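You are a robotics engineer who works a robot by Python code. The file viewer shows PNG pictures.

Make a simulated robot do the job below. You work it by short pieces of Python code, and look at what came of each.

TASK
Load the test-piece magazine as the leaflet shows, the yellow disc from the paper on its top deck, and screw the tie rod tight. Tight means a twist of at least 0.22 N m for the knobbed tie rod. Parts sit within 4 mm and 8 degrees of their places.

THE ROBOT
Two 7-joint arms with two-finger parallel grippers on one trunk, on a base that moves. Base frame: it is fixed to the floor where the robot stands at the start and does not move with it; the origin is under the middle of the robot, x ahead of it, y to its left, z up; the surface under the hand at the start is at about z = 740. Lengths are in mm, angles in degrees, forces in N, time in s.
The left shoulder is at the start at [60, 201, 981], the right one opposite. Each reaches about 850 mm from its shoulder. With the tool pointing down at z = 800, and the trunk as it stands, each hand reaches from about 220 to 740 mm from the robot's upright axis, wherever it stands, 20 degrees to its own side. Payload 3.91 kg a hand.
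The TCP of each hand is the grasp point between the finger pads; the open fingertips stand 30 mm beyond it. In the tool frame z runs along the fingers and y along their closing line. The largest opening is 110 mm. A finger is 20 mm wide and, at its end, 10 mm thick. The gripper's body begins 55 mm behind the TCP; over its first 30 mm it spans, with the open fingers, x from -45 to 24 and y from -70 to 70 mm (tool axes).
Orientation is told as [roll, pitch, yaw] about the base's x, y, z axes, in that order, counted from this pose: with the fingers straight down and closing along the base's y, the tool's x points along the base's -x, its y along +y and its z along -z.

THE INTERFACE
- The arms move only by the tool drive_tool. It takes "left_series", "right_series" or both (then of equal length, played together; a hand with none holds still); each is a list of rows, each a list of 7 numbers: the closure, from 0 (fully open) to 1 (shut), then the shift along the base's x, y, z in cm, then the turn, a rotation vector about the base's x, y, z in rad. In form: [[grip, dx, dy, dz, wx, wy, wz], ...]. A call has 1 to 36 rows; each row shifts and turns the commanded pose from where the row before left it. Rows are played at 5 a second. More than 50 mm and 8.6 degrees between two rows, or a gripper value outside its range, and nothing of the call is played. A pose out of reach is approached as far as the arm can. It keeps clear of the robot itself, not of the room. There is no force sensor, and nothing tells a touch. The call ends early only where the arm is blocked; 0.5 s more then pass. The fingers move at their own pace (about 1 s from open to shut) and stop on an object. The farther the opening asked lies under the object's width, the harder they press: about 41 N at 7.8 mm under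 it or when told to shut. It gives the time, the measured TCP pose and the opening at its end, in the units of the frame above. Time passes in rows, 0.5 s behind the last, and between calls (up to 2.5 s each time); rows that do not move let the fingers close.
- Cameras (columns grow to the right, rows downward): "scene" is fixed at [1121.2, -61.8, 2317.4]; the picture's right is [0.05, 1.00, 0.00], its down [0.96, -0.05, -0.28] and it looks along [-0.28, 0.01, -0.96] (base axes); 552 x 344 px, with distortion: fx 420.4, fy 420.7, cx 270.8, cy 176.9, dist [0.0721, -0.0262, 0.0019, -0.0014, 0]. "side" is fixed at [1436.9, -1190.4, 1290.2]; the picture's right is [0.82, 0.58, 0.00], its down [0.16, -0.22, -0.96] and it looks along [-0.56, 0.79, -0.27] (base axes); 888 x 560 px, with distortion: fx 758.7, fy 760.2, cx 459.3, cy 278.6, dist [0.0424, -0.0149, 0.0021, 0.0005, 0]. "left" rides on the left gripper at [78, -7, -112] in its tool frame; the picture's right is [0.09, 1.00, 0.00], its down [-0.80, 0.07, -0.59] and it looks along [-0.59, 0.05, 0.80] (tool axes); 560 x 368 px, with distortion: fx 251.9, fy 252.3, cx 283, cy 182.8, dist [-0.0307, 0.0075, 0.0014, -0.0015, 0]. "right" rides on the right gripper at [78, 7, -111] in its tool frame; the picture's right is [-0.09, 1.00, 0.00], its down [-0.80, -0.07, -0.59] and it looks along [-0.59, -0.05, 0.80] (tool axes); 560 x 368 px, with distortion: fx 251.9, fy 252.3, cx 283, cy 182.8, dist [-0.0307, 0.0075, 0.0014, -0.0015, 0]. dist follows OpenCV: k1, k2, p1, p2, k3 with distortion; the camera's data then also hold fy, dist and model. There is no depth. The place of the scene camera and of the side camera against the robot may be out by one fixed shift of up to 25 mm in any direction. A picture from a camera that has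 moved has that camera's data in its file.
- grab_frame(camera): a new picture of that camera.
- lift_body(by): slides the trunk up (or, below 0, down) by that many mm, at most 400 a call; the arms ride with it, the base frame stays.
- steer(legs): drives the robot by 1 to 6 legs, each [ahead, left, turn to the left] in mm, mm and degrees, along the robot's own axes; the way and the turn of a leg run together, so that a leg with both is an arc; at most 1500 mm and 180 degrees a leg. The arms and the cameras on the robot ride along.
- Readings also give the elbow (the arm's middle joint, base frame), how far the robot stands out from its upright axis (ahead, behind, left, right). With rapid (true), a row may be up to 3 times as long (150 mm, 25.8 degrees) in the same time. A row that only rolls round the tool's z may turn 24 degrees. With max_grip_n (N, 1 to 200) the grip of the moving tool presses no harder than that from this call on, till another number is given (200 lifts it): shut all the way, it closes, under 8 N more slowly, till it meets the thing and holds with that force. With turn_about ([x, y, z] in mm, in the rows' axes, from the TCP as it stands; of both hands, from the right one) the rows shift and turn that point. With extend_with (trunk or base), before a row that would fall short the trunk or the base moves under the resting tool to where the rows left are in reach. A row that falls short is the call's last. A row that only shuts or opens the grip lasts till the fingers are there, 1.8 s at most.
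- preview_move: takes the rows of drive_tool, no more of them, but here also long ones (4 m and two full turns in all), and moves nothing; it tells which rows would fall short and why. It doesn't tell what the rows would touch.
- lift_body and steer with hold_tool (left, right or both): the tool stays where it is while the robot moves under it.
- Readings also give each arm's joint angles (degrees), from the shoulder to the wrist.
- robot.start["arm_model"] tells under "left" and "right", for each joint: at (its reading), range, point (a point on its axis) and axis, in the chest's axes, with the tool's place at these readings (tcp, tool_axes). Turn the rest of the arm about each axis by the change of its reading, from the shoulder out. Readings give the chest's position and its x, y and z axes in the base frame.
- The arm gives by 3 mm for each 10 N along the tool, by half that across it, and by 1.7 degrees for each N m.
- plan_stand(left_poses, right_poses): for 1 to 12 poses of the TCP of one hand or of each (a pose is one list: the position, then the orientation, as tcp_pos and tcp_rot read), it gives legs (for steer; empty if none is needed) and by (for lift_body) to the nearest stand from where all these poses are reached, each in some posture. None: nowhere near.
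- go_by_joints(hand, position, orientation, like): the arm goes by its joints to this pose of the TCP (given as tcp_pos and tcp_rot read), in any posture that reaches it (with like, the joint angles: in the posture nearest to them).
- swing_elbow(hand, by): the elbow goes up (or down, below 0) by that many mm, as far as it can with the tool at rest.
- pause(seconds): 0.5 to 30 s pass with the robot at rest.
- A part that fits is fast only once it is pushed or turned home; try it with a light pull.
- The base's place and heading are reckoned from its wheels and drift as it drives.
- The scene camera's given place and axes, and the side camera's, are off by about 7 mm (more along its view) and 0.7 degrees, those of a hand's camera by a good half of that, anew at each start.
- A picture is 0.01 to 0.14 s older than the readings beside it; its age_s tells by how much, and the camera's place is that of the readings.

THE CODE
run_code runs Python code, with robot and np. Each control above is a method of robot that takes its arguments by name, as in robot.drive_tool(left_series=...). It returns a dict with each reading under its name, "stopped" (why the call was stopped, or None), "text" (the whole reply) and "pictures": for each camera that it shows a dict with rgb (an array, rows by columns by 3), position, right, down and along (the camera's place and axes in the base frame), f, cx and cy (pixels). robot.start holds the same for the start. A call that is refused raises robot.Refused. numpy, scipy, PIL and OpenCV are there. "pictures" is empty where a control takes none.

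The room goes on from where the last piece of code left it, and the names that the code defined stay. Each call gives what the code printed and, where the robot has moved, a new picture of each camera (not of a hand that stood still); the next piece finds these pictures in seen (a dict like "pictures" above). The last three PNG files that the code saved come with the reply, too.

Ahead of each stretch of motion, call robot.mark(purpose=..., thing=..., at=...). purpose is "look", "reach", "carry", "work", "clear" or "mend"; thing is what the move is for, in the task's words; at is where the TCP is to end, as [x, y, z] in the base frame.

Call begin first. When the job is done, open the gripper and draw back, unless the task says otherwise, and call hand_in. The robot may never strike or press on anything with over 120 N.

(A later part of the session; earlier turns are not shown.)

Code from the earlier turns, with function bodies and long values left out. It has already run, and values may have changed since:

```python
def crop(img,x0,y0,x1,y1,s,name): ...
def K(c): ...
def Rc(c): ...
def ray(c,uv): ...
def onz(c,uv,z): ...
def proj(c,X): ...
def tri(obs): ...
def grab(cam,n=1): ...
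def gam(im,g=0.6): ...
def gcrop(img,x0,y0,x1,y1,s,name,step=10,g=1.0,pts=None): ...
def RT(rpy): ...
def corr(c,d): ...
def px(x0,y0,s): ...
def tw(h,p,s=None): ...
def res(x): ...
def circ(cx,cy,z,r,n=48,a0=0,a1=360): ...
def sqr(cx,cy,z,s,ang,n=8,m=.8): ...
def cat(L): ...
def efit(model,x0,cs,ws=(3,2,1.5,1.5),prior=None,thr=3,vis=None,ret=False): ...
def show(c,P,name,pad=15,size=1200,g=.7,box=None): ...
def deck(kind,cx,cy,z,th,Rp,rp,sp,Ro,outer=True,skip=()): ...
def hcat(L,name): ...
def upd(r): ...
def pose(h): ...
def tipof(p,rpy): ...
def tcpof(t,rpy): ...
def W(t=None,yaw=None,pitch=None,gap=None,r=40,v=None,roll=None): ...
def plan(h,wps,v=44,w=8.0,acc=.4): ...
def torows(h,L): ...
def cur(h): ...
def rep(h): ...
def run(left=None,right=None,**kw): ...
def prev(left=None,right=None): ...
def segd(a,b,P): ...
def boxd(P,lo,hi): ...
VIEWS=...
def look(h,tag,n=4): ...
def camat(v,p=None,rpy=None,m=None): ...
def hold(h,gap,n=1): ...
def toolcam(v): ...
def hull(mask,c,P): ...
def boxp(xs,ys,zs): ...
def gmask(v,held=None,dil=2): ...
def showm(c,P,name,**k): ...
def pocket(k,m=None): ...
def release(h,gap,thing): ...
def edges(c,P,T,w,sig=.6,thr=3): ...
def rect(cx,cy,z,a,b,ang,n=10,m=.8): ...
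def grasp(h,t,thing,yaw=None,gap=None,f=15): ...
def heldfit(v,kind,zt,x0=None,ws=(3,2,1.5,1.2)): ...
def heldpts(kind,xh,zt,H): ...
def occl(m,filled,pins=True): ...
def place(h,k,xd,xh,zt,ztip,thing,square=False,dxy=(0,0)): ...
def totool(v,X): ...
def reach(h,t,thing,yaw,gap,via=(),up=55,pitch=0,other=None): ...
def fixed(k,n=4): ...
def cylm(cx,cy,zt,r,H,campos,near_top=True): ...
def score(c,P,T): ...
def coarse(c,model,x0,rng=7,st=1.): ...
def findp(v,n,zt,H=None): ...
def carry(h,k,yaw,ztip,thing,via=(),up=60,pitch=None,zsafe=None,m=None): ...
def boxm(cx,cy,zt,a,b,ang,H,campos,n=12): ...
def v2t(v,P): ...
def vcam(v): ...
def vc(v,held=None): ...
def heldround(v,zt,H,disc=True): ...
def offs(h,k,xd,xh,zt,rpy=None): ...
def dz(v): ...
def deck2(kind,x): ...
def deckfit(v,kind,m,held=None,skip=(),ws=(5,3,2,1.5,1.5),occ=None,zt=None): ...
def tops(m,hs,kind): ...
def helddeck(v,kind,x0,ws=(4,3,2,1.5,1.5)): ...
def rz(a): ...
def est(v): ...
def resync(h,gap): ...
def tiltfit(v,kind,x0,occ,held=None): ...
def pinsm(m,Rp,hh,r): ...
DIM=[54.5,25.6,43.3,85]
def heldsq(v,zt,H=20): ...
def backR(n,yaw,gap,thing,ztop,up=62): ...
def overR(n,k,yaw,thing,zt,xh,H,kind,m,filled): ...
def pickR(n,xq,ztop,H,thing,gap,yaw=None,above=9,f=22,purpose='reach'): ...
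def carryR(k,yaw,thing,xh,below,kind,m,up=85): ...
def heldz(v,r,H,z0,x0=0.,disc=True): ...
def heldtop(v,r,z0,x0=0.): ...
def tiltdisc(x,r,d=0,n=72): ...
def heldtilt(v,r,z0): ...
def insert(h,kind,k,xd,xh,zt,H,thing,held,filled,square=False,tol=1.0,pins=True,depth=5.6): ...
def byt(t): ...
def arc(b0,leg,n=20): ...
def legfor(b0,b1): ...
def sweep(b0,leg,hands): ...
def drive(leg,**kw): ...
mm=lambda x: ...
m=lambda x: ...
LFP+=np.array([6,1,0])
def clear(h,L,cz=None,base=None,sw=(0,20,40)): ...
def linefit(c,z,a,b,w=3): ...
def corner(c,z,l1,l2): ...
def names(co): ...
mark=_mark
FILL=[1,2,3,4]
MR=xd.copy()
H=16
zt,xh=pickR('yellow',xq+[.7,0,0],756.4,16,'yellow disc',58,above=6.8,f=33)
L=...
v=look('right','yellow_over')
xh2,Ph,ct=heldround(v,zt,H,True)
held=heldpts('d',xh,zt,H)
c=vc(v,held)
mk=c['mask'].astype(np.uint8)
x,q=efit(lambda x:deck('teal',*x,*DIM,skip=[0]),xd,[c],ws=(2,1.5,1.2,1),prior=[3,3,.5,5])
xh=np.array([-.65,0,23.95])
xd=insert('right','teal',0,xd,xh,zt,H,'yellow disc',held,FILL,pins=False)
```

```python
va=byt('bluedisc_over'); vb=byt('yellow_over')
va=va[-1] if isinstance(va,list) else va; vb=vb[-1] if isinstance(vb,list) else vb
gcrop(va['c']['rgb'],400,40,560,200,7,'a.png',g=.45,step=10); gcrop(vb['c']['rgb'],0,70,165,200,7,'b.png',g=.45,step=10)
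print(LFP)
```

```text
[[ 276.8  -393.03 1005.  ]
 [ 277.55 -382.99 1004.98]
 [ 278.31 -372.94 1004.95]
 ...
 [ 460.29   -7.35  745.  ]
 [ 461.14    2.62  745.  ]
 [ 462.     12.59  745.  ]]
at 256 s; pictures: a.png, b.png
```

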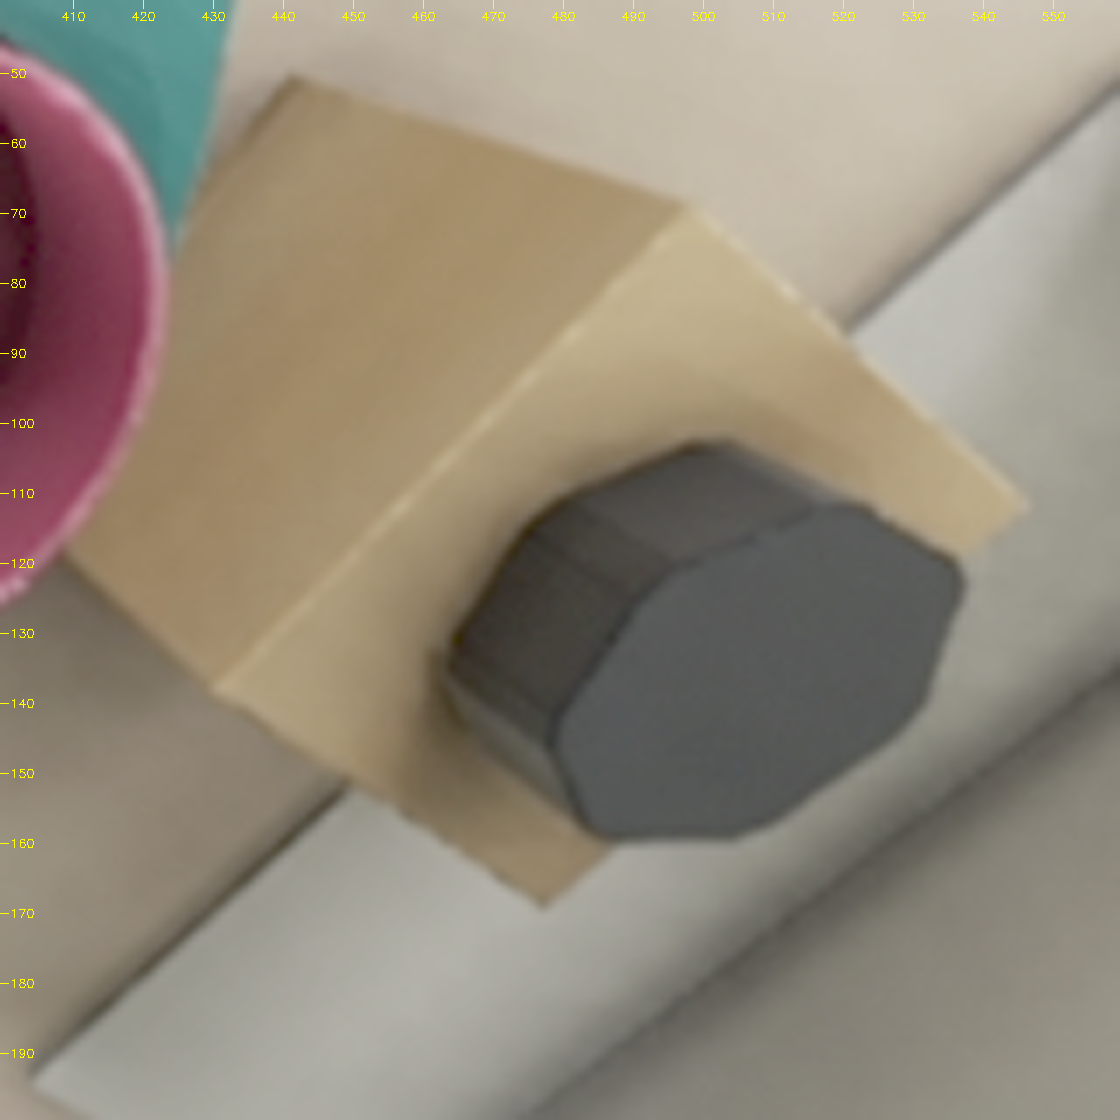

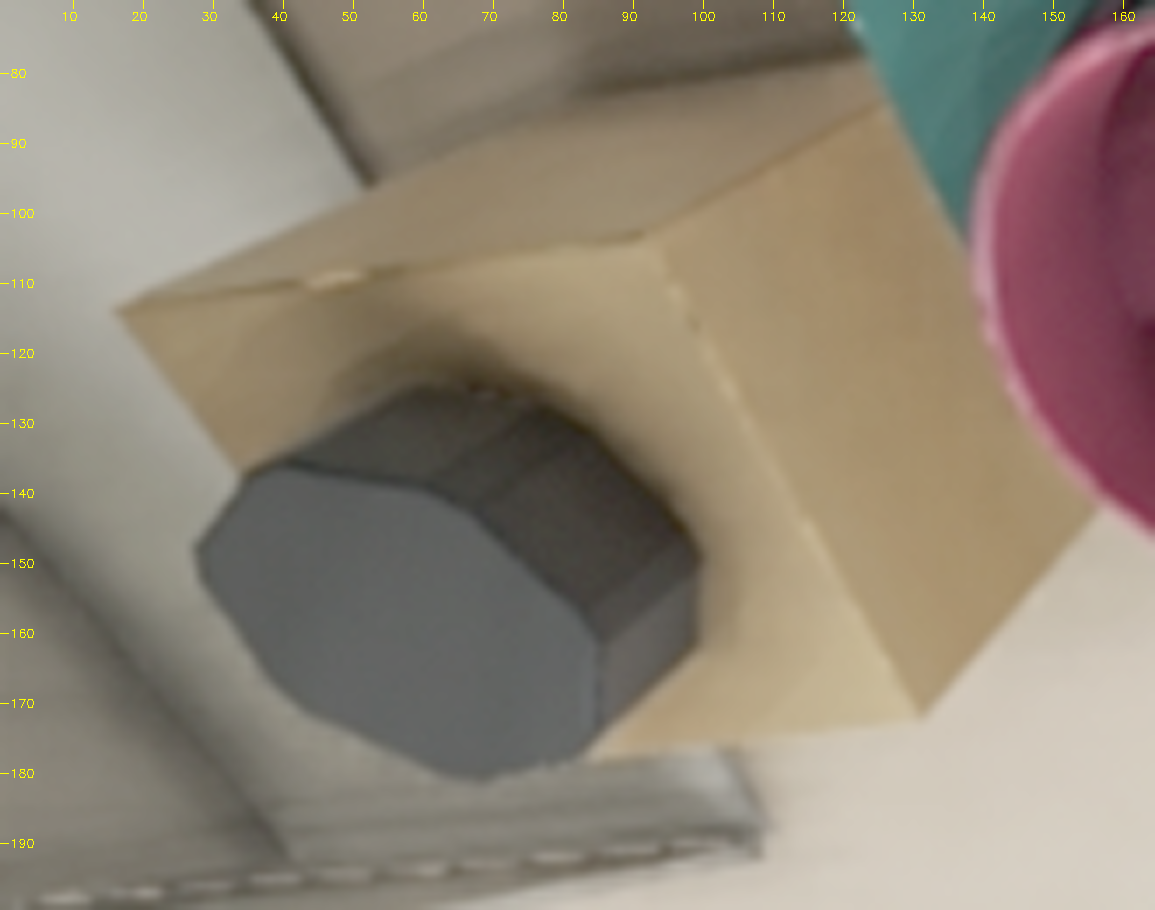

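```python
def camm(v):
    c=camat(v); e=.6*(v['p']-v['cmd']['p'])+.4*(v['c']['position']-RT(v['cmd']['rpy'])@np.array([78.2,-7 if v['h']=='left' else 7,-111.8])-v['cmd']['p']); c['position']=c['position']+e; return c
def hept(x,y,z,a,th,n=6,fr=.62):
    P=[];T=[]
    for k in range(7):
        t=np.radians(th+k*360/7); nrm=np.array([np.cos(t),np.sin(t),0]); tg_=np.array([-np.sin(t),np.cos(t),0])
        for s in np.linspace(-1,1,n)*a*np.tan(np.pi/7)*fr: P.append(np.array([x,y,z])+a*nrm+s*tg_); T.append(tg_)
    return np.array(P),np.array(T)
ca,cb=camm(va),camm(vb)
for (u1,u2) in [((430,138),(92,103)),((498,69),(131,172)),((477,169),(16,114))]: print('block',tri([(ca,u1),(cb,u2)]))
A=[(479,145),(493,122),(519,111),(537,121),(531,141),(507,159),(485,159)]; B=[(63,141),(85,159),(84,177),(66,181),(42,170),(28,148),(36,136)]
K7=np.array([tri([(ca,a),(cb,b)])[0] for a,b in zip(A,B)]); print(K7,K7.mean(0)); d=K7-K7.mean(0); an=np.degrees(np.arctan2(d[:,1],d[:,0])); print(np.linalg.norm(d[:,:2],axis=1),(an+180/7)%(360/7))
x0=np.r_[K7.mean(0),16.3,np.mean((an+180/7)%(360/7))]
xk,q=efit(lambda x:hept(*x),x0,[ca,cb],ws=(2,1.5,1,1)); print(xk,q)
hcat([show(ca,hept(*xk)[0],None,size=600,g=.45),show(cb,hept(*xk)[0],None,size=600,g=.45)],'a.png')
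print('leaflet edge',LFP[LFP[:,1]>5][::4])
print('foot corner',onz(cb,(108,191),741),onz(cb,(0,197),741))
```

```text
block (array([347.77, 115.05, 811.75]), [array([0.4, 0.3]), array([ 0.5, -0.2])])
block (array([401.97, 110.38, 810.17]), [array([0.1, 0.1]), array([ 0.1, -0. ])])
block (array([344.63,  62.23, 812.75]), [array([0.3, 0.3]), array([ 0.6, -0.2])])
[[361.58  99.39 832.3 ]
 [376.37 102.89 830.42]
 [388.18  95.36 831.79]
 [389.13  79.95 831.67]
 [378.86  68.04 829.94]
 [362.67  70.48 829.69]
 [355.88  84.24 830.67]] [373.24  85.76 830.93]
[17.94 17.41 17.75 16.93 18.6  18.58 17.43] [1.98 2.49 6.99 5.62 4.74 3.91 5.03]
[373.35  85.52 831.32  16.02   3.08] (79, 0.19)
leaflet edge [[ 306.99    8.64 1004.05]
 [ 312.86   18.14  995.39]
 [ 318.73   27.64  986.73]
 [ 327.43    6.5   969.51]
 [ 333.31   16.    960.85]
 [ 339.2    25.49  952.2 ]
 [ 349.43   24.42  934.93]
 [ 359.67   23.34  917.67]
 [ 369.9    22.27  900.4 ]
 [ 380.13   21.19  883.13]
 [ 390.37   20.12  865.87]
 [ 400.6    19.04  848.6 ]
 [ 410.83   17.97  831.33]
 [ 421.07   16.89  814.07]
 [ 431.3    15.82  796.8 ]
 [ 446.65   14.2   770.9 ]]
foot corner [458.17  12.24 741.  ] [ 442.58 -121.69  741.  ]
at 256 s; pictures: a.png
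```

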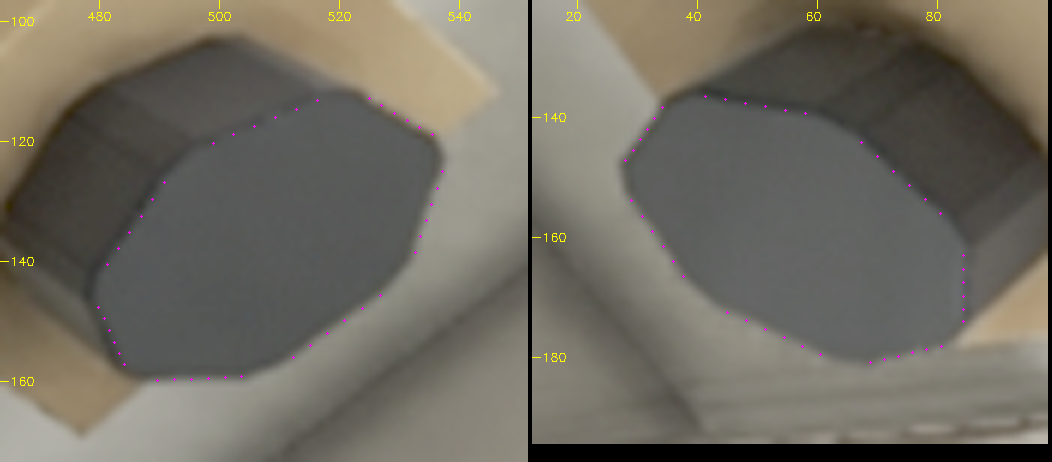

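```python
def handclear(q):
    R=RT(q[3:6]);p=tcpof(q[:3],q[3:6]);Wr=p-205*R[:,2];Pl=(LF2-p)@R
    return np.round([boxd(Pl,(-45,-70,-90),(24,70,-55)),boxd(Pl,(30,-28,-140),(103,28,-88)),segd(p-90*R[:,2],Wr,LF2)-50])
E0=np.array([318.7-11,29,1004.]); E1=np.array([460,12.5,743.])
LF2=np.vstack([LFP,E0+np.linspace(0,1,120)[:,None]*(E1-E0)])
for yw in(-112.6,-86.9,-61.2,67.4,93.1,118.8,144.5,170.2):
    for pt in(0,-8,8):
        print(yw,pt,[handclear(np.array([373.4,85.5,z,0,pt,yw,45])).tolist() for z in(815,850,890)])
```

```text
-112.6 0 [[15.0, 94.0, 15.0], [21.0, 100.0, 21.0], [27.0, 107.0, 33.0]]
-112.6 -8 [[27.0, 109.0, 31.0], [33.0, 115.0, 37.0], [40.0, 122.0, 48.0]]
-112.6 8 [[2.0, 78.0, -2.0], [8.0, 84.0, 5.0], [15.0, 91.0, 18.0]]
-86.9 0 [[14.0, 88.0, 15.0], [11.0, 88.0, 21.0], [8.0, 92.0, 33.0]]
-86.9 -8 [[29.0, 106.0, 31.0], [26.0, 104.0, 35.0], [22.0, 106.0, 45.0]]
-86.9 8 [[0.0, 67.0, -0.0], [0.0, 72.0, 8.0], [0.0, 77.0, 22.0]]
-61.2 0 [[0.0, 72.0, 15.0], [0.0, 72.0, 21.0], [1.0, 74.0, 33.0]]
-61.2 -8 [[11.0, 90.0, 27.0], [0.0, 86.0, 31.0], [2.0, 85.0, 39.0]]
-61.2 8 [[0.0, 55.0, 5.0], [0.0, 59.0, 14.0], [0.0, 64.0, 29.0]]
67.4 0 [[35.0, 0.0, 15.0], [41.0, 0.0, 21.0], [48.0, 5.0, 33.0]]
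67.4 -8 [[23.0, 0.0, -2.0], [29.0, 0.0, 5.0], [36.0, 0.0, 18.0]]
67.4 8 [[48.0, 0.0, 31.0], [53.0, 0.0, 37.0], [60.0, 19.0, 48.0]]
93.1 0 [[35.0, 0.0, 15.0], [32.0, 16.0, 21.0], [29.0, 37.0, 33.0]]
93.1 -8 [[19.0, 0.0, -0.0], [16.0, 13.0, 8.0], [12.0, 33.0, 22.0]]
93.1 8 [[50.0, 4.0, 31.0], [47.0, 21.0, 35.0], [43.0, 41.0, 45.0]]
118.8 0 [[16.0, 19.0, 15.0], [5.0, 35.0, 21.0], [3.0, 53.0, 33.0]]
118.8 -8 [[2.0, 17.0, 5.0], [0.0, 34.0, 14.0], [0.0, 53.0, 29.0]]
118.8 8 [[32.0, 23.0, 27.0], [21.0, 37.0, 31.0], [14.0, 54.0, 39.0]]
144.5 0 [[0.0, 35.0, 15.0], [0.0, 49.0, 21.0], [6.0, 67.0, 33.0]]
144.5 -8 [[0.0, 38.0, 11.0], [0.0, 54.0, 21.0], [6.0, 74.0, 35.0]]
144.5 8 [[6.0, 35.0, 21.0], [0.0, 45.0, 24.0], [6.0, 61.0, 32.0]]
170.2 0 [[0.0, 51.0, 15.0], [0.0, 65.0, 21.0], [0.0, 83.0, 33.0]]
170.2 -8 [[0.0, 59.0, 18.0], [0.0, 75.0, 28.0], [7.0, 93.0, 42.0]]
170.2 8 [[0.0, 43.0, 14.0], [0.0, 55.0, 17.0], [0.0, 72.0, 25.0]]
at 256 s; pictures: none, as the robot has not moved
```

```python
release('right',55,'yellow disc'); FILL=[0,1,2,3,4]
t0=cur('right')[:3]
L=plan('right',[W(t0+[0,0,58],r=28),W((530,140,895),yaw=0,r=90),W((600,-100,895),yaw=0,r=120),W((590,-330,895),yaw=0)])
clear('right',L,sw=(0,25,50)); prev(right=L); mark('clear','yellow disc',L); run(right=L)
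cs=[fixed('side'),fixed('scene')]; MF=np.array([344.7,232.6,826.9,-4.5])
Pm=tops(MF,{0:16,1:20,2:21,3:16,4:21},'teal'); hcat([show(cs[0],Pm,None,size=800,pad=40),show(cs[1],Pm,None,size=600)],'b.png')
SD_before=cs[0]; SC_before=cs[1]
L=plan('left',[W((385,250,900),yaw=-100,gap=56,r=90),W((377,108,888),yaw=-112.6,r=20,v=30),W((377,87,831+20),v=18)],acc=.3)
clear('left',L); prev(left=L); print([handclear(q).min() for q in L]); print(np.round(np.array(L)[:,[0,1,2,5]]).astype(int).tolist())
```

```text
right tip [398.15 233.8  829.1 ] rpy [ 0.  -0.1 -4.7] gap 55.0 | meas-cmd [-6.76  1.83  3.3 ] [-0.01 -0.1   0.3 ] 
   j [-57.0, 80.7, -7.1, 69.2, -6.3, 46.7, 63.9] elbow [280.1, 34.8, 1277.6] chest z 1130.6 t 257.2
right leaflet clearance hand 122 (row 6) arm 120 (row 0); shoulder-wrist 497..541; rows 18
right 18 rows: every row is in reach
right tip [ 587.9 -329.5  899.7] rpy [0.2 0.2 0. ] gap 55.0 | meas-cmd [-2.   0.4  4.7] [ 0.2  0.2 -0. ] 
   j [6.9, 48.1, -9.5, 78.0, -15.9, 50.8, -3.9] elbow [342.7, -313.6, 1333.5] chest z 1131.5 t 262.0
left leaflet clearance hand 17 (row 14) arm 74 (row 14); shoulder-wrist 280..436; rows 15
left 15 rows: every row is in reach
[np.float64(381.0), np.float64(364.0), np.float64(335.0), np.float64(299.0), np.float64(263.0), np.float64(230.0), np.float64(198.0), np.float64(165.0), np.float64(134.0), np.float64(106.0), np.float64(78.0), np.float64(52.0), np.float64(37.0), np.float64(27.0), np.float64(23.0)]
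[[438, 474, 905, -61], [434, 455, 904, -64], [427, 425, 904, -70], [417, 384, 903, -77], [407, 342, 902, -84], [398, 302, 901, -91], [391, 264, 899, -96], [386, 230, 898, -101], [382, 198, 895, -105], [380, 168, 893, -107], [379, 139, 891, -110], [377, 112, 885, -112], [377, 98, 871, -113], [377, 90, 856, -113], [377, 87, 851, -113]]
at 262 s; pictures: scene, right, side, b.png
```

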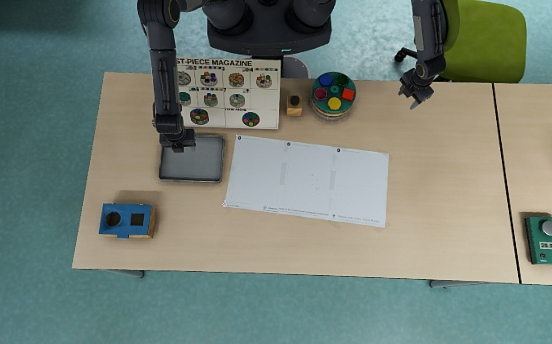

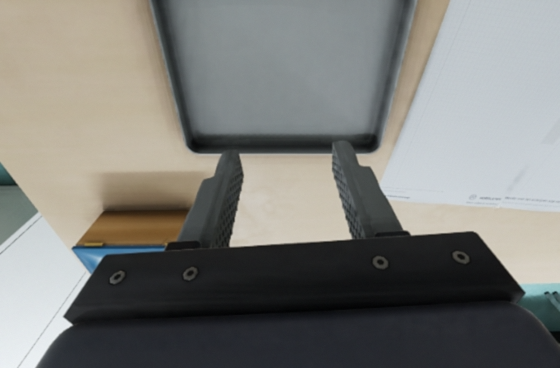

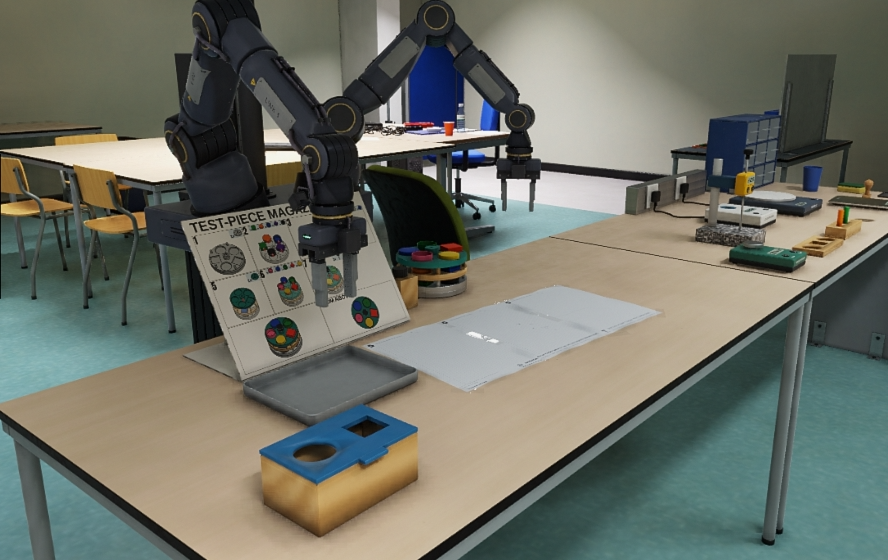

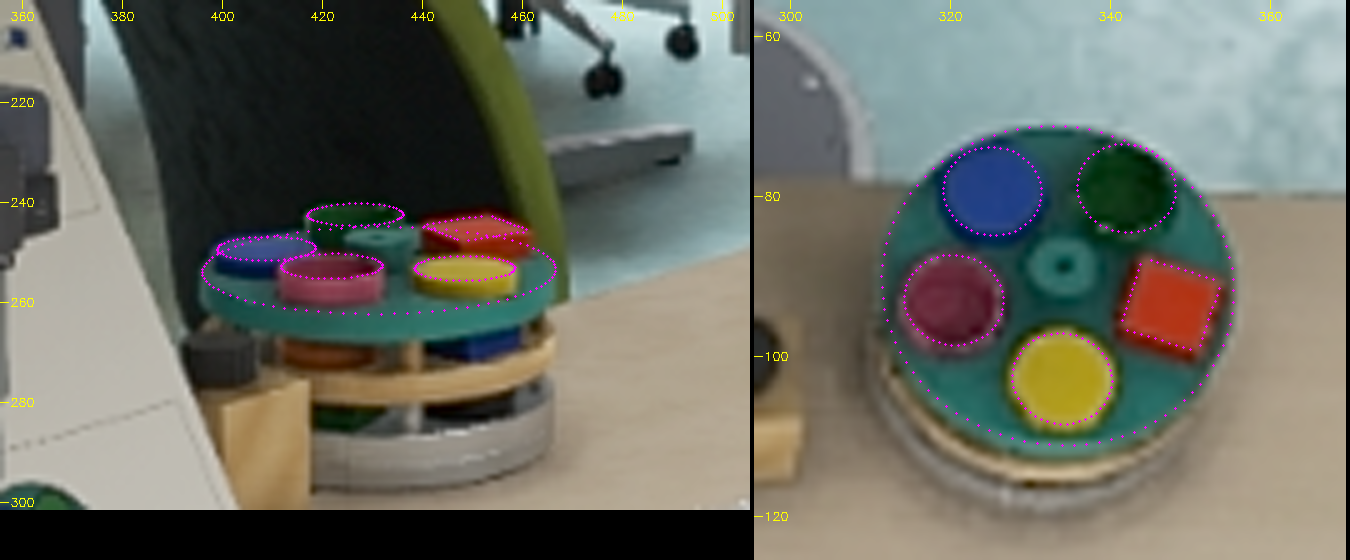

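```python
L=plan('left',[W((385,250,900),yaw=-100,gap=52,r=90),W((378,110,886),yaw=-112.6,r=20,v=30),W((378,88,831+18),v=18)],acc=.3)
mark('reach','tie rod',L); run(left=L)
v=look('left','knob_hover'); e=est(v); c=vc(v)
x0=coarse(c,lambda x:hept(x[0],x[1],831-dz(v),16,x[2]),np.array([377.3,82,3.1])); print(x0)
xk2,q=efit(lambda x:hept(*x),[x0[0],x0[1],831-dz(v),16,3.1],[c],ws=(2,1.5,1,1),prior=[9,9,.5,.5,9]); print(xk2,q)
showm(c,hept(*xk2)[0],'a.png',pad=60,size=900,g=.5)
cs=[fixed('side'),fixed('scene')]
hcat([gcrop(cs[0]['rgb'],330,130,480,310,5,None,g=.6,step=20),gcrop(cs[1]['rgb'],250,30,370,140,8,None,g=.6,step=20)],'b.png')
```

```text
left tip [374.98  88.75 850.4 ] rpy [   0.    -0.1 -112.6] gap 52.6 | meas-cmd [-3.   0.8  1.4] [-0.09  0.04  0.  ] 
   j [-14.7, 46.9, 2.0, 125.6, -58.8, 24.2, -38.5] elbow [339.1, 216.3, 1368.8] chest z 1131.6 t 265.5
tcp-cmd [-3.   0.8  1.4] cam-cmd [-1.59  1.51  1.  ]
[376.3  82.    3.1]
[376.55  82.18 829.71  16.48   3.13] (47, 0.1)
at 266 s; pictures: scene, left, side, a.png, b.png
```

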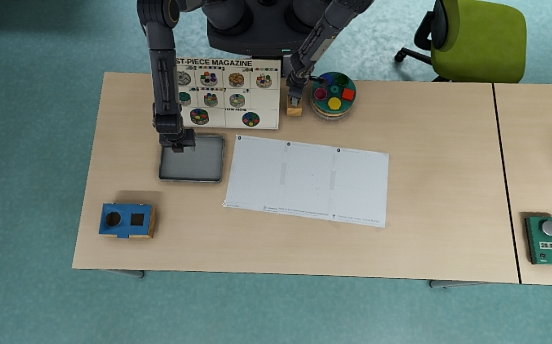

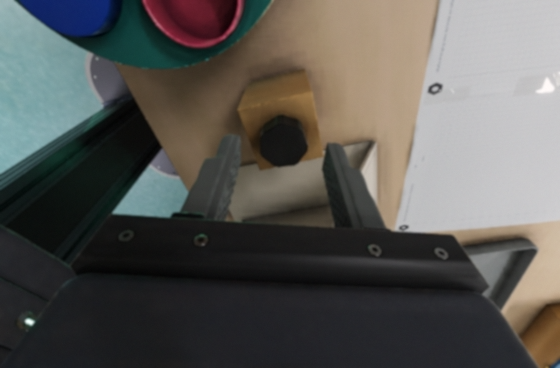

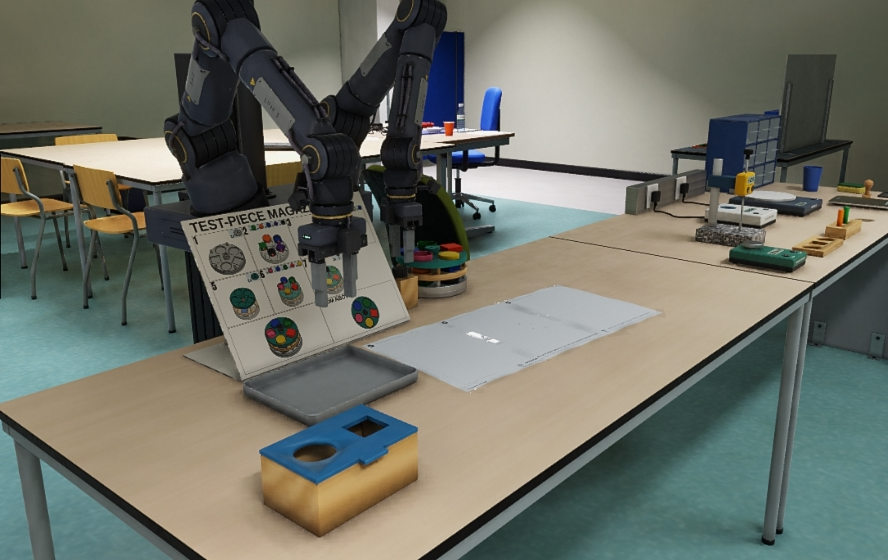

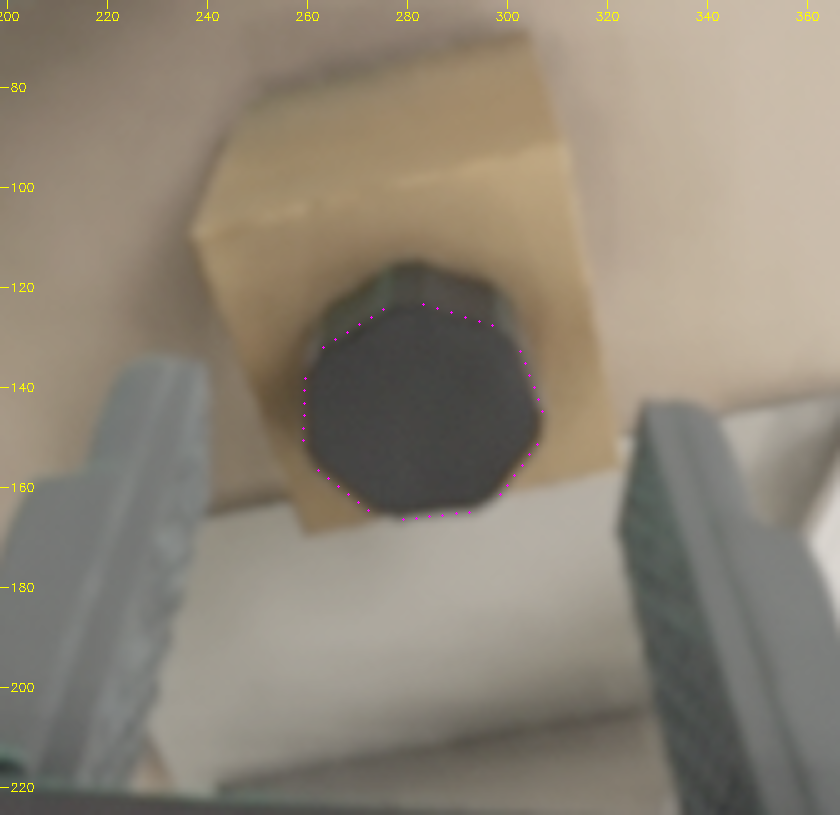

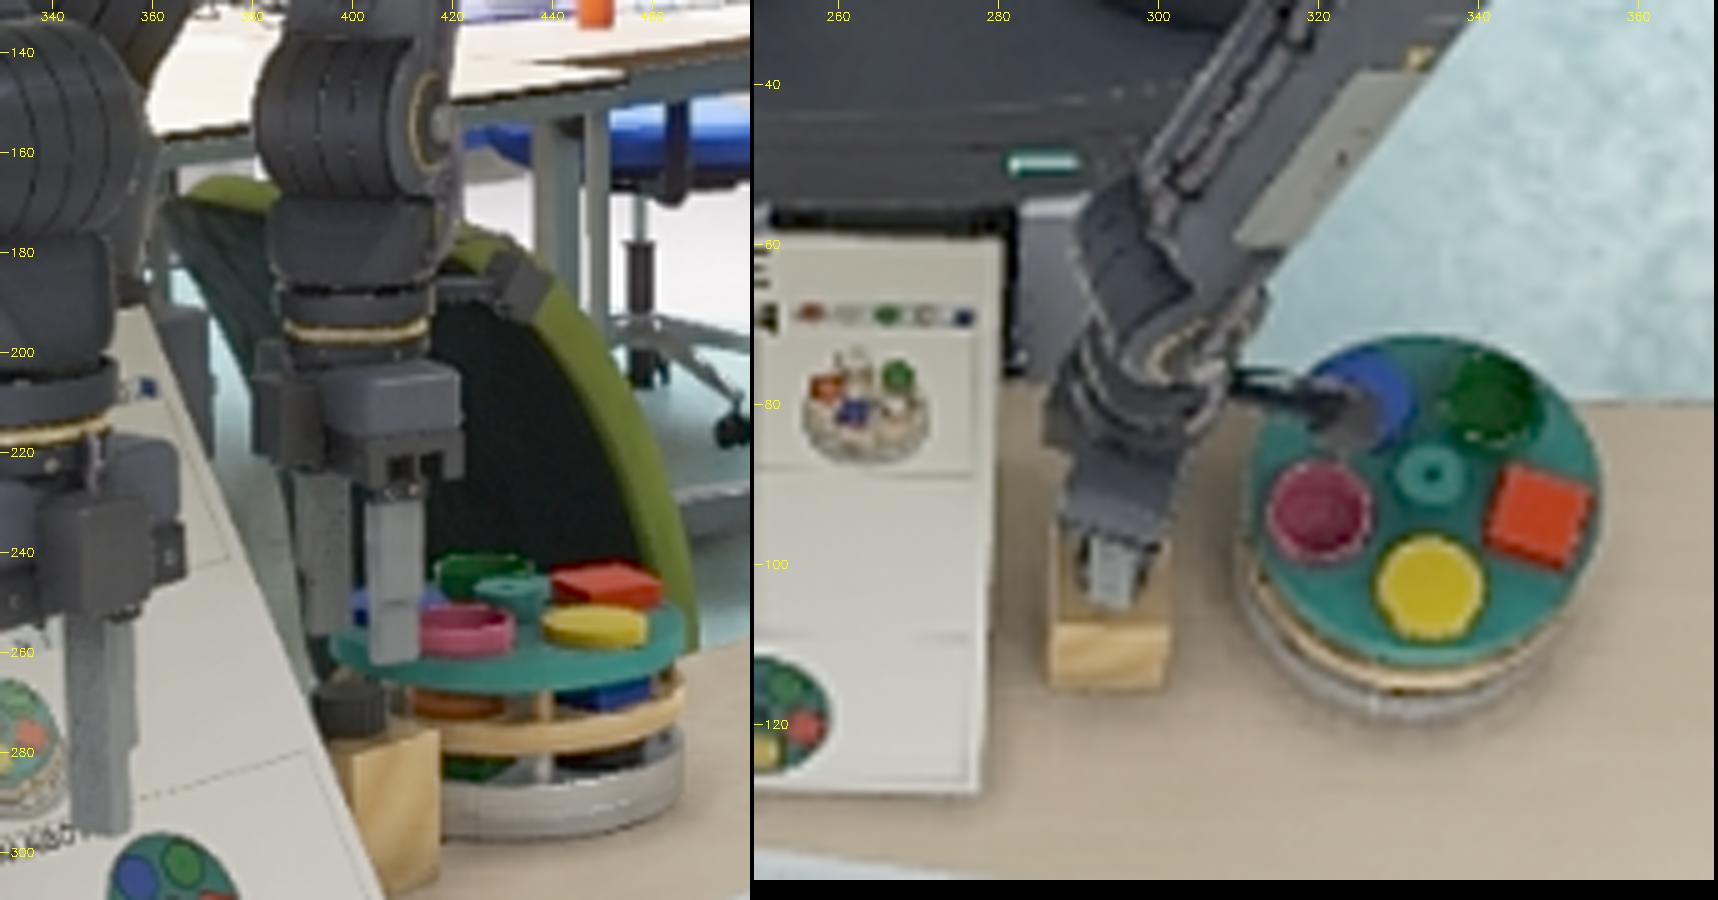

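```python
L=plan('left',[W((377.2,82.6,835),r=8,v=16),W((377.2,82.2,814.8),gap=46,v=14)],acc=.3); mark('reach','tie rod',L); q=L[-1].copy(); q[6]=0
run(left=L+[q],max_grip_n=35)
v=look('left','knob_grip'); est(v); zt=30-(831-(cur('left')[2]+dz(v))); print('zt',zt)
ct=vcam(v)
def heldknob(v,zt,x0=(0,-.5,-90)):
    ct=vcam(v); m=lambda x:hept(x[0],x[1],x[2],16.4,x[3])
    best=max((score(ct,*m([x,x0[1],zt,a])),x,a) for x in np.arange(x0[0]-3,x0[0]+3.1,.5) for a in np.arange(x0[2]-26,x0[2]+26,2))
    x,q=efit(m,[best[1],x0[1],zt,best[2]],[ct],ws=(1.5,1.2,1,1),prior=[9,2,1,9]); print('knob in hand',x,q); return x,m(x)[0],ct
xh,Ph,ct=heldknob(v,zt); show(ct,Ph,'a.png',size=900,pad=50,g=.5)
```

```text
left tip [374.78  83.75 814.4 ] rpy [   0.    -0.1 -112.6] gap 33.6 | meas-cmd [-2.4  1.6 -0.4] [-0.09  0.04  0.  ] 
   j [-19.0, 54.2, -4.2, 123.9, -64.6, 17.5, -31.3] elbow [358.2, 179.4, 1347.8] chest z 1131.6 t 267.6
tcp-cmd [-2.4  1.6 -0.4] cam-cmd [-1.69  1.71  1.  ]
zt 14.200000000000045
knob in hand [ -0.16  -0.05  13.91 -89.59] (33, 0.12)
at 268 s; pictures: scene, left, side, a.png
```

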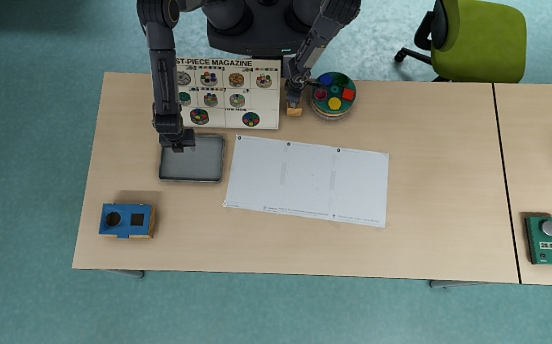

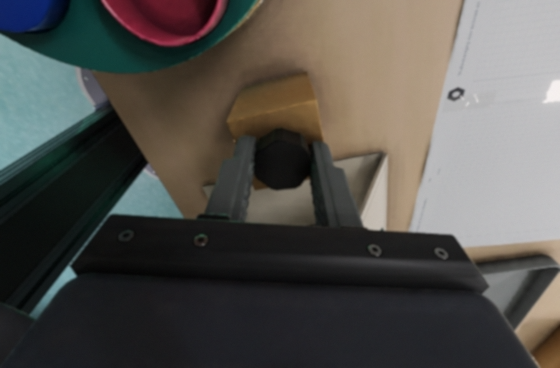

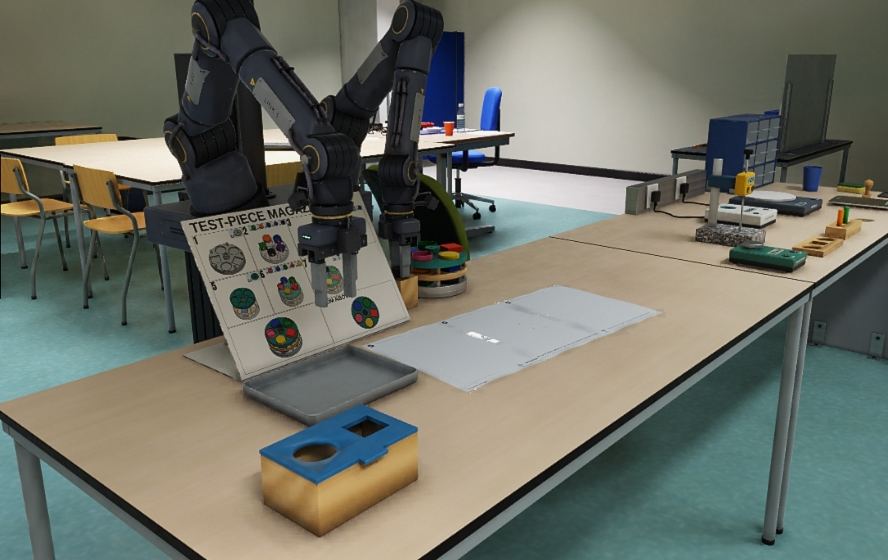

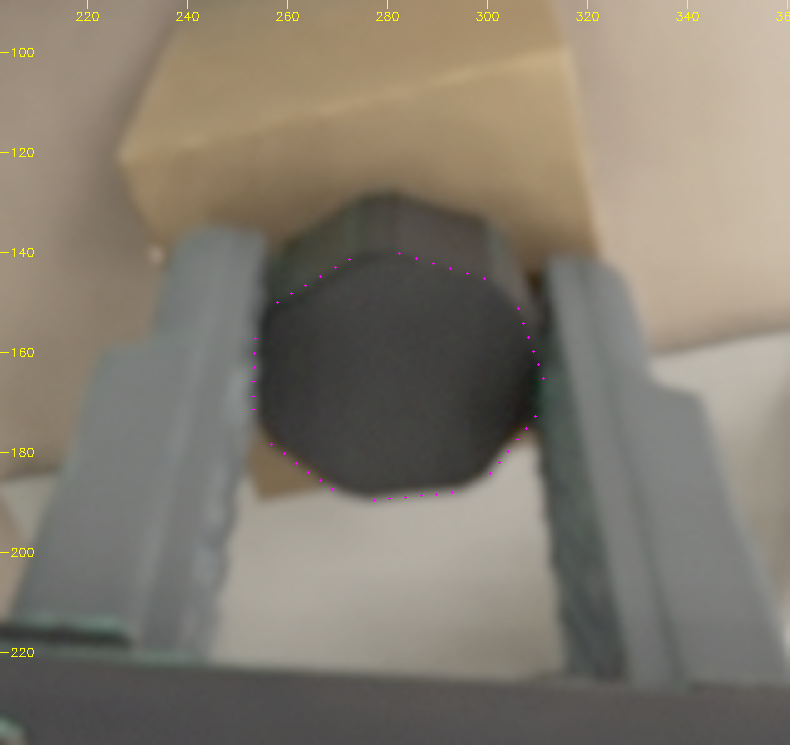

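```python
t0=cur('left')[:3]
L=plan('left',[W(t0+[0,0,76],v=14,r=6),W(t0+[0,2,92],v=16)],acc=.3); clear('left',L); mark('carry','tie rod',L); run(left=L)
v=look('left','rod_up'); est(v)
xh,Ph,ct=heldknob(v,zt); gcrop(v['c']['rgb'],220,40,345,200,7,'a.png',g=.6,step=10)
cs=[fixed('side',8),fixed('scene')]
gcrop(cs[0]['rgb'],370,205,450,300,12,'b.png',g=.6,step=10)
```

```text
left leaflet clearance hand 6 (row 0) arm 53 (row 0); shoulder-wrist 297..308; rows 8
left tip [376.58  85.95 907.4 ] rpy [   0.    -0.1 -112.6] gap 33.6 | meas-cmd [-0.6  1.8  0.6] [-0.09  0.04  0.  ] 
   j [-11.5, 36.9, 10.8, 126.3, -48.4, 34.6, -47.1] elbow [294.7, 249.4, 1399.0] chest z 1131.6 t 269.7
tcp-cmd [-0.6  1.8  0.6] cam-cmd [-1.89  2.31  2.2 ]
knob in hand [ -0.82   0.13  14.11 -68.8 ] (27, 0.3)
at 270 s; pictures: scene, left, side, a.png, b.png
```

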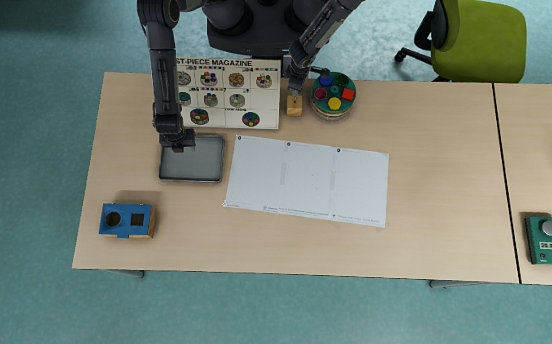

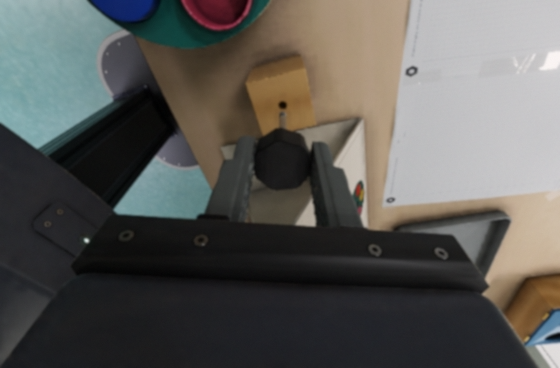

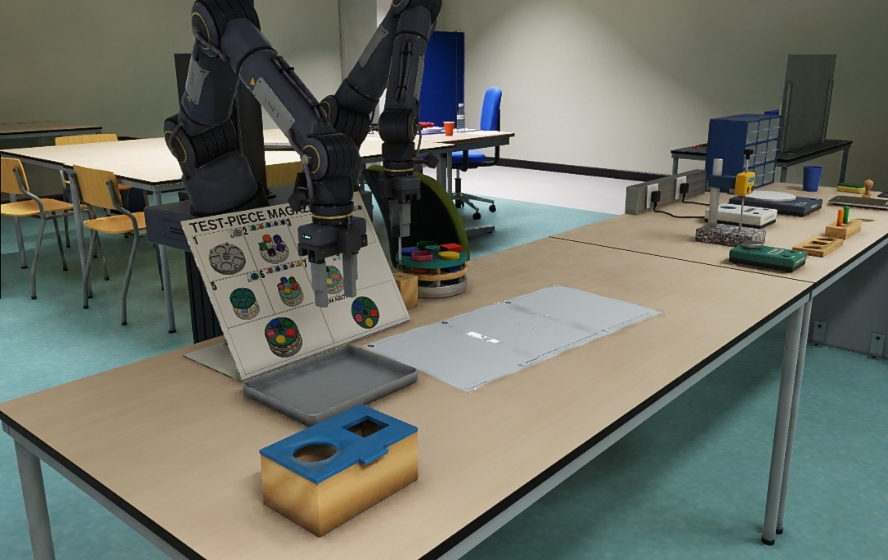

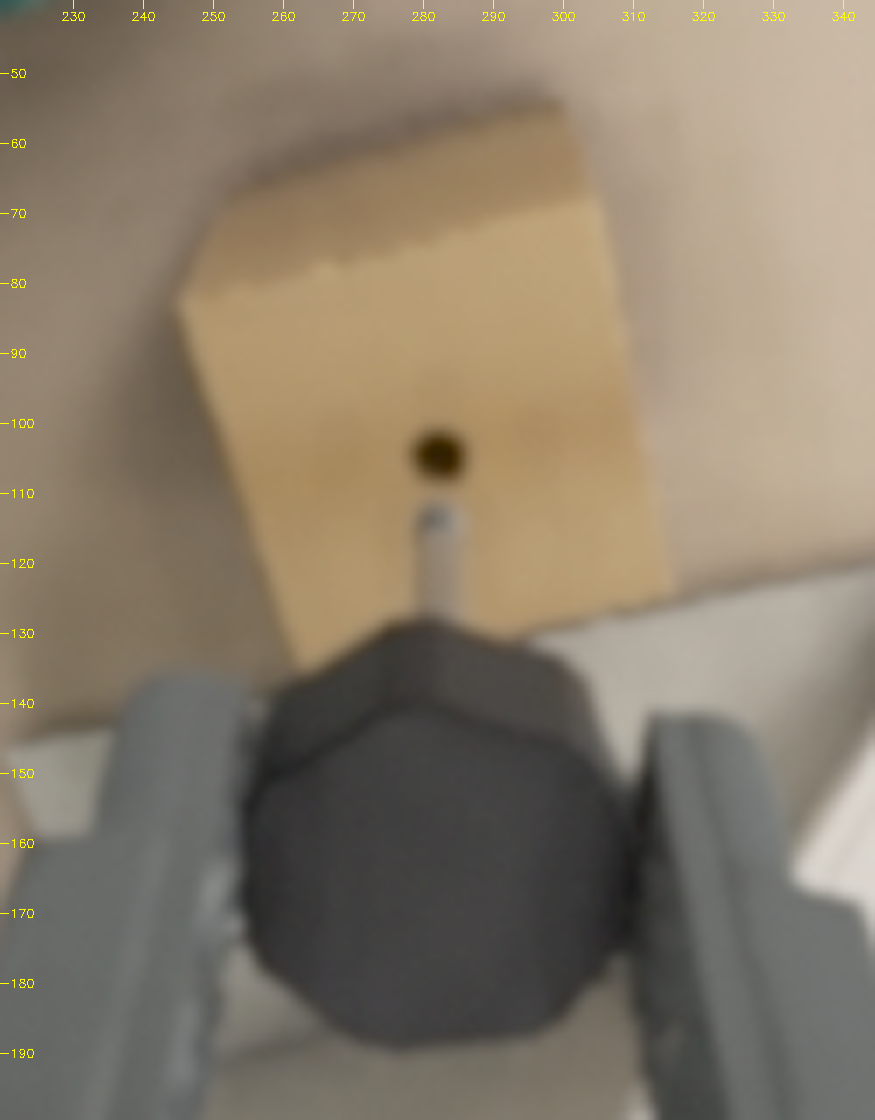

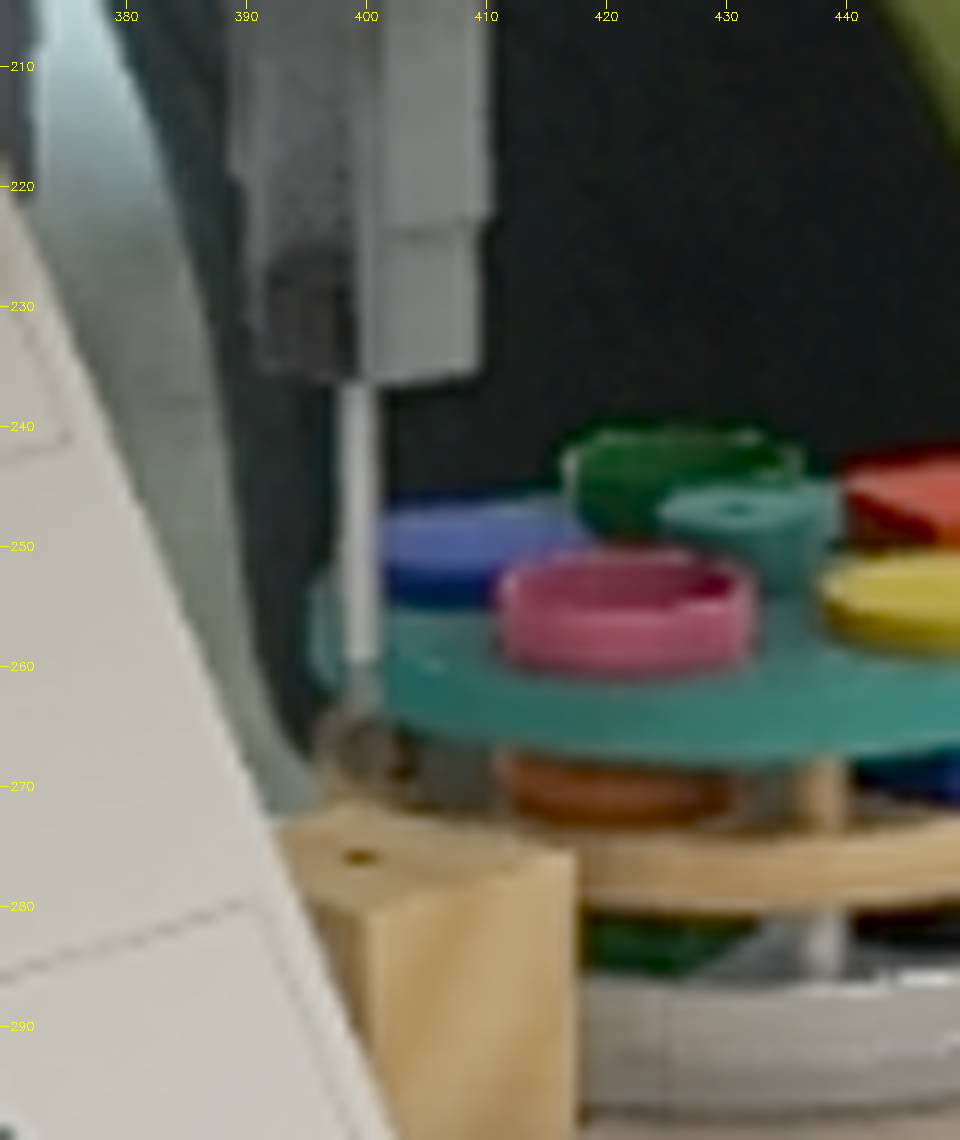

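```python
ct=vcam(v)
for z in(95,98,100,102,105): print(z,proj(ct,np.array([[3,0,z],[0,0,z],[0,-3,z],[0,3,z]])).round(1).tolist())
a=cs[0]['rgb'].astype(float); b=SD_before['rgb'].astype(float); b*=a[280:300,370:450].mean((0,1))/b[280:300,370:450].mean((0,1))
dd=np.abs(a-b).sum(2); print(np.round(dd[254:272,395:405]).astype(int))
for r_ in(236.3,259.5,265,276):
    d=ray(cs[0],(399.5,r_))[0]; s=np.linalg.norm(np.array([371,82])-cs[0]['position'][:2])/np.linalg.norm(d[:2]); print(r_,cs[0]['position']+s*d)
g_=v['c']['rgb'].astype(float); print(np.round(g_[106:122,277:289,2]).astype(int))
hcat([gcrop(x_['rgb'],388,250,412,282,24,None,g=.7,step=5) for x_ in(SD_before,cs[0])],'a.png')
print(robot.start['arm_model']['left'])
```

```text
95 [[282.8, 110.3], [282.5, 113.7], [278.9, 113.4], [286.0, 114.0]]
98 [[282.8, 109.0], [282.5, 112.4], [279.0, 112.1], [286.0, 112.7]]
100 [[282.8, 108.1], [282.5, 111.5], [279.0, 111.2], [286.0, 111.8]]
102 [[282.8, 107.3], [282.5, 110.7], [279.0, 110.4], [286.0, 110.9]]
105 [[282.8, 106.0], [282.5, 109.4], [279.1, 109.1], [285.9, 109.7]]
[[  3  11  19  81 270 289 136  13   2   0]
 [  3   8  25  23 178 180  78  11   5   2]
 [  1   4  16  20 165 168  56  18  11  11]
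 [  0   2  11  38 174 167  57  20  11  10]
 [  1   2   8  55 214 217  82  18  14  10]
 [  3   1   5  57 220 228 111  19  11   6]
 [  1   0   4  13 110  97  31  10  12  15]
 [  1   1   2   7  80  94  53   9  12  14]
 [  2   2   1   6  67  93  76  11  10   8]
 [  2   4  11  30  30  82  71  11   7  14]
 [  4   9  44  46   7  36  23  10  15  12]
 [  6  32  61  49  50  21  19   5   1   2]
 [ 40  16  13  11  33  10   7  17  44  41]
 [ 47  14  26  12   8  10  12  12  54  57]
 [ 27  35  64  19  14  15  16  16  48  59]
 [131  94 101  52  25  23  24  25  61  39]
 [188 169 139 125  83  66  67  43  19  19]
 [179 171 130 126 129 105  72  51  29  30]]
236.3 [371.47  82.39 900.51]
259.5 [370.59  81.66 847.6 ]
265 [370.39  81.49 834.92]
276 [369.97  81.14 809.4 ]
[[50 40 23  8  3  1  0  0  9 29 47 55]
 [53 47 33 19 11  8  5  7 18 36 50 56]
 [53 51 42 34 27 24 22 24 33 45 53 57]
 [53 54 51 48 46 43 43 44 47 52 55 56]
 [53 55 56 56 57 56 57 58 58 58 58 56]
 [54 56 58 57 58 60 64 66 65 61 59 58]
 [56 58 57 55 55 60 66 71 72 67 61 58]
 [56 58 54 50 51 59 66 76 80 74 65 59]
 [58 58 51 46 50 59 68 79 84 78 68 62]
 [58 56 49 48 56 64 72 80 84 78 68 62]
 [58 55 50 53 63 70 75 79 80 73 67 62]
 [58 56 51 56 64 70 74 76 75 71 66 62]
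 [60 59 54 57 63 68 71 74 73 70 67 64]
 [60 60 56 56 62 67 70 73 73 70 68 65]
 [62 61 55 56 61 66 70 72 73 71 68 65]
 [62 61 56 55 60 65 68 71 72 71 68 65]]
{'at': [-36.69, 28.06, -8.6, 85.84, -13.86, 76.6, 33.19], 'range': [[-129.0, 129.0], [-84.0, 118.0], [-147.0, 147.0], [2.0, 152.0], [-164.0, 164.0], [-115.0, 115.0], [-172.0, 172.0]], 'point': [[58.9, 146.7, -151.0], [58.7, 202.0, 0.2], [96.8, 205.9, 94.1], [185.7, 215.2, 313.1], [267.0, 162.0, 290.2], [439.9, 49.0, 241.4], [440.0, 49.0, 171.4]], 'axis': [[-0.0013, 0.3434, 0.9392], [0.5979, 0.7531, -0.2746], [-0.3759, -0.0391, -0.9259], [0.4854, 0.8428, -0.2327], [-0.8146, 0.5326, 0.2299], [0.5473, 0.8369, 0.0005], [-0.0019, 0.0006, 1.0]], 'slides': [False, False, False, False, False, False, False], 'tcp': [440.3, 48.9, 36.4], 'tool_axes': [[-1.0, 0.0, -0.0019], [0.0, 1.0, -0.0006], [0.0019, -0.0006, -1.0]]}
at 270 s; pictures: a.png
```

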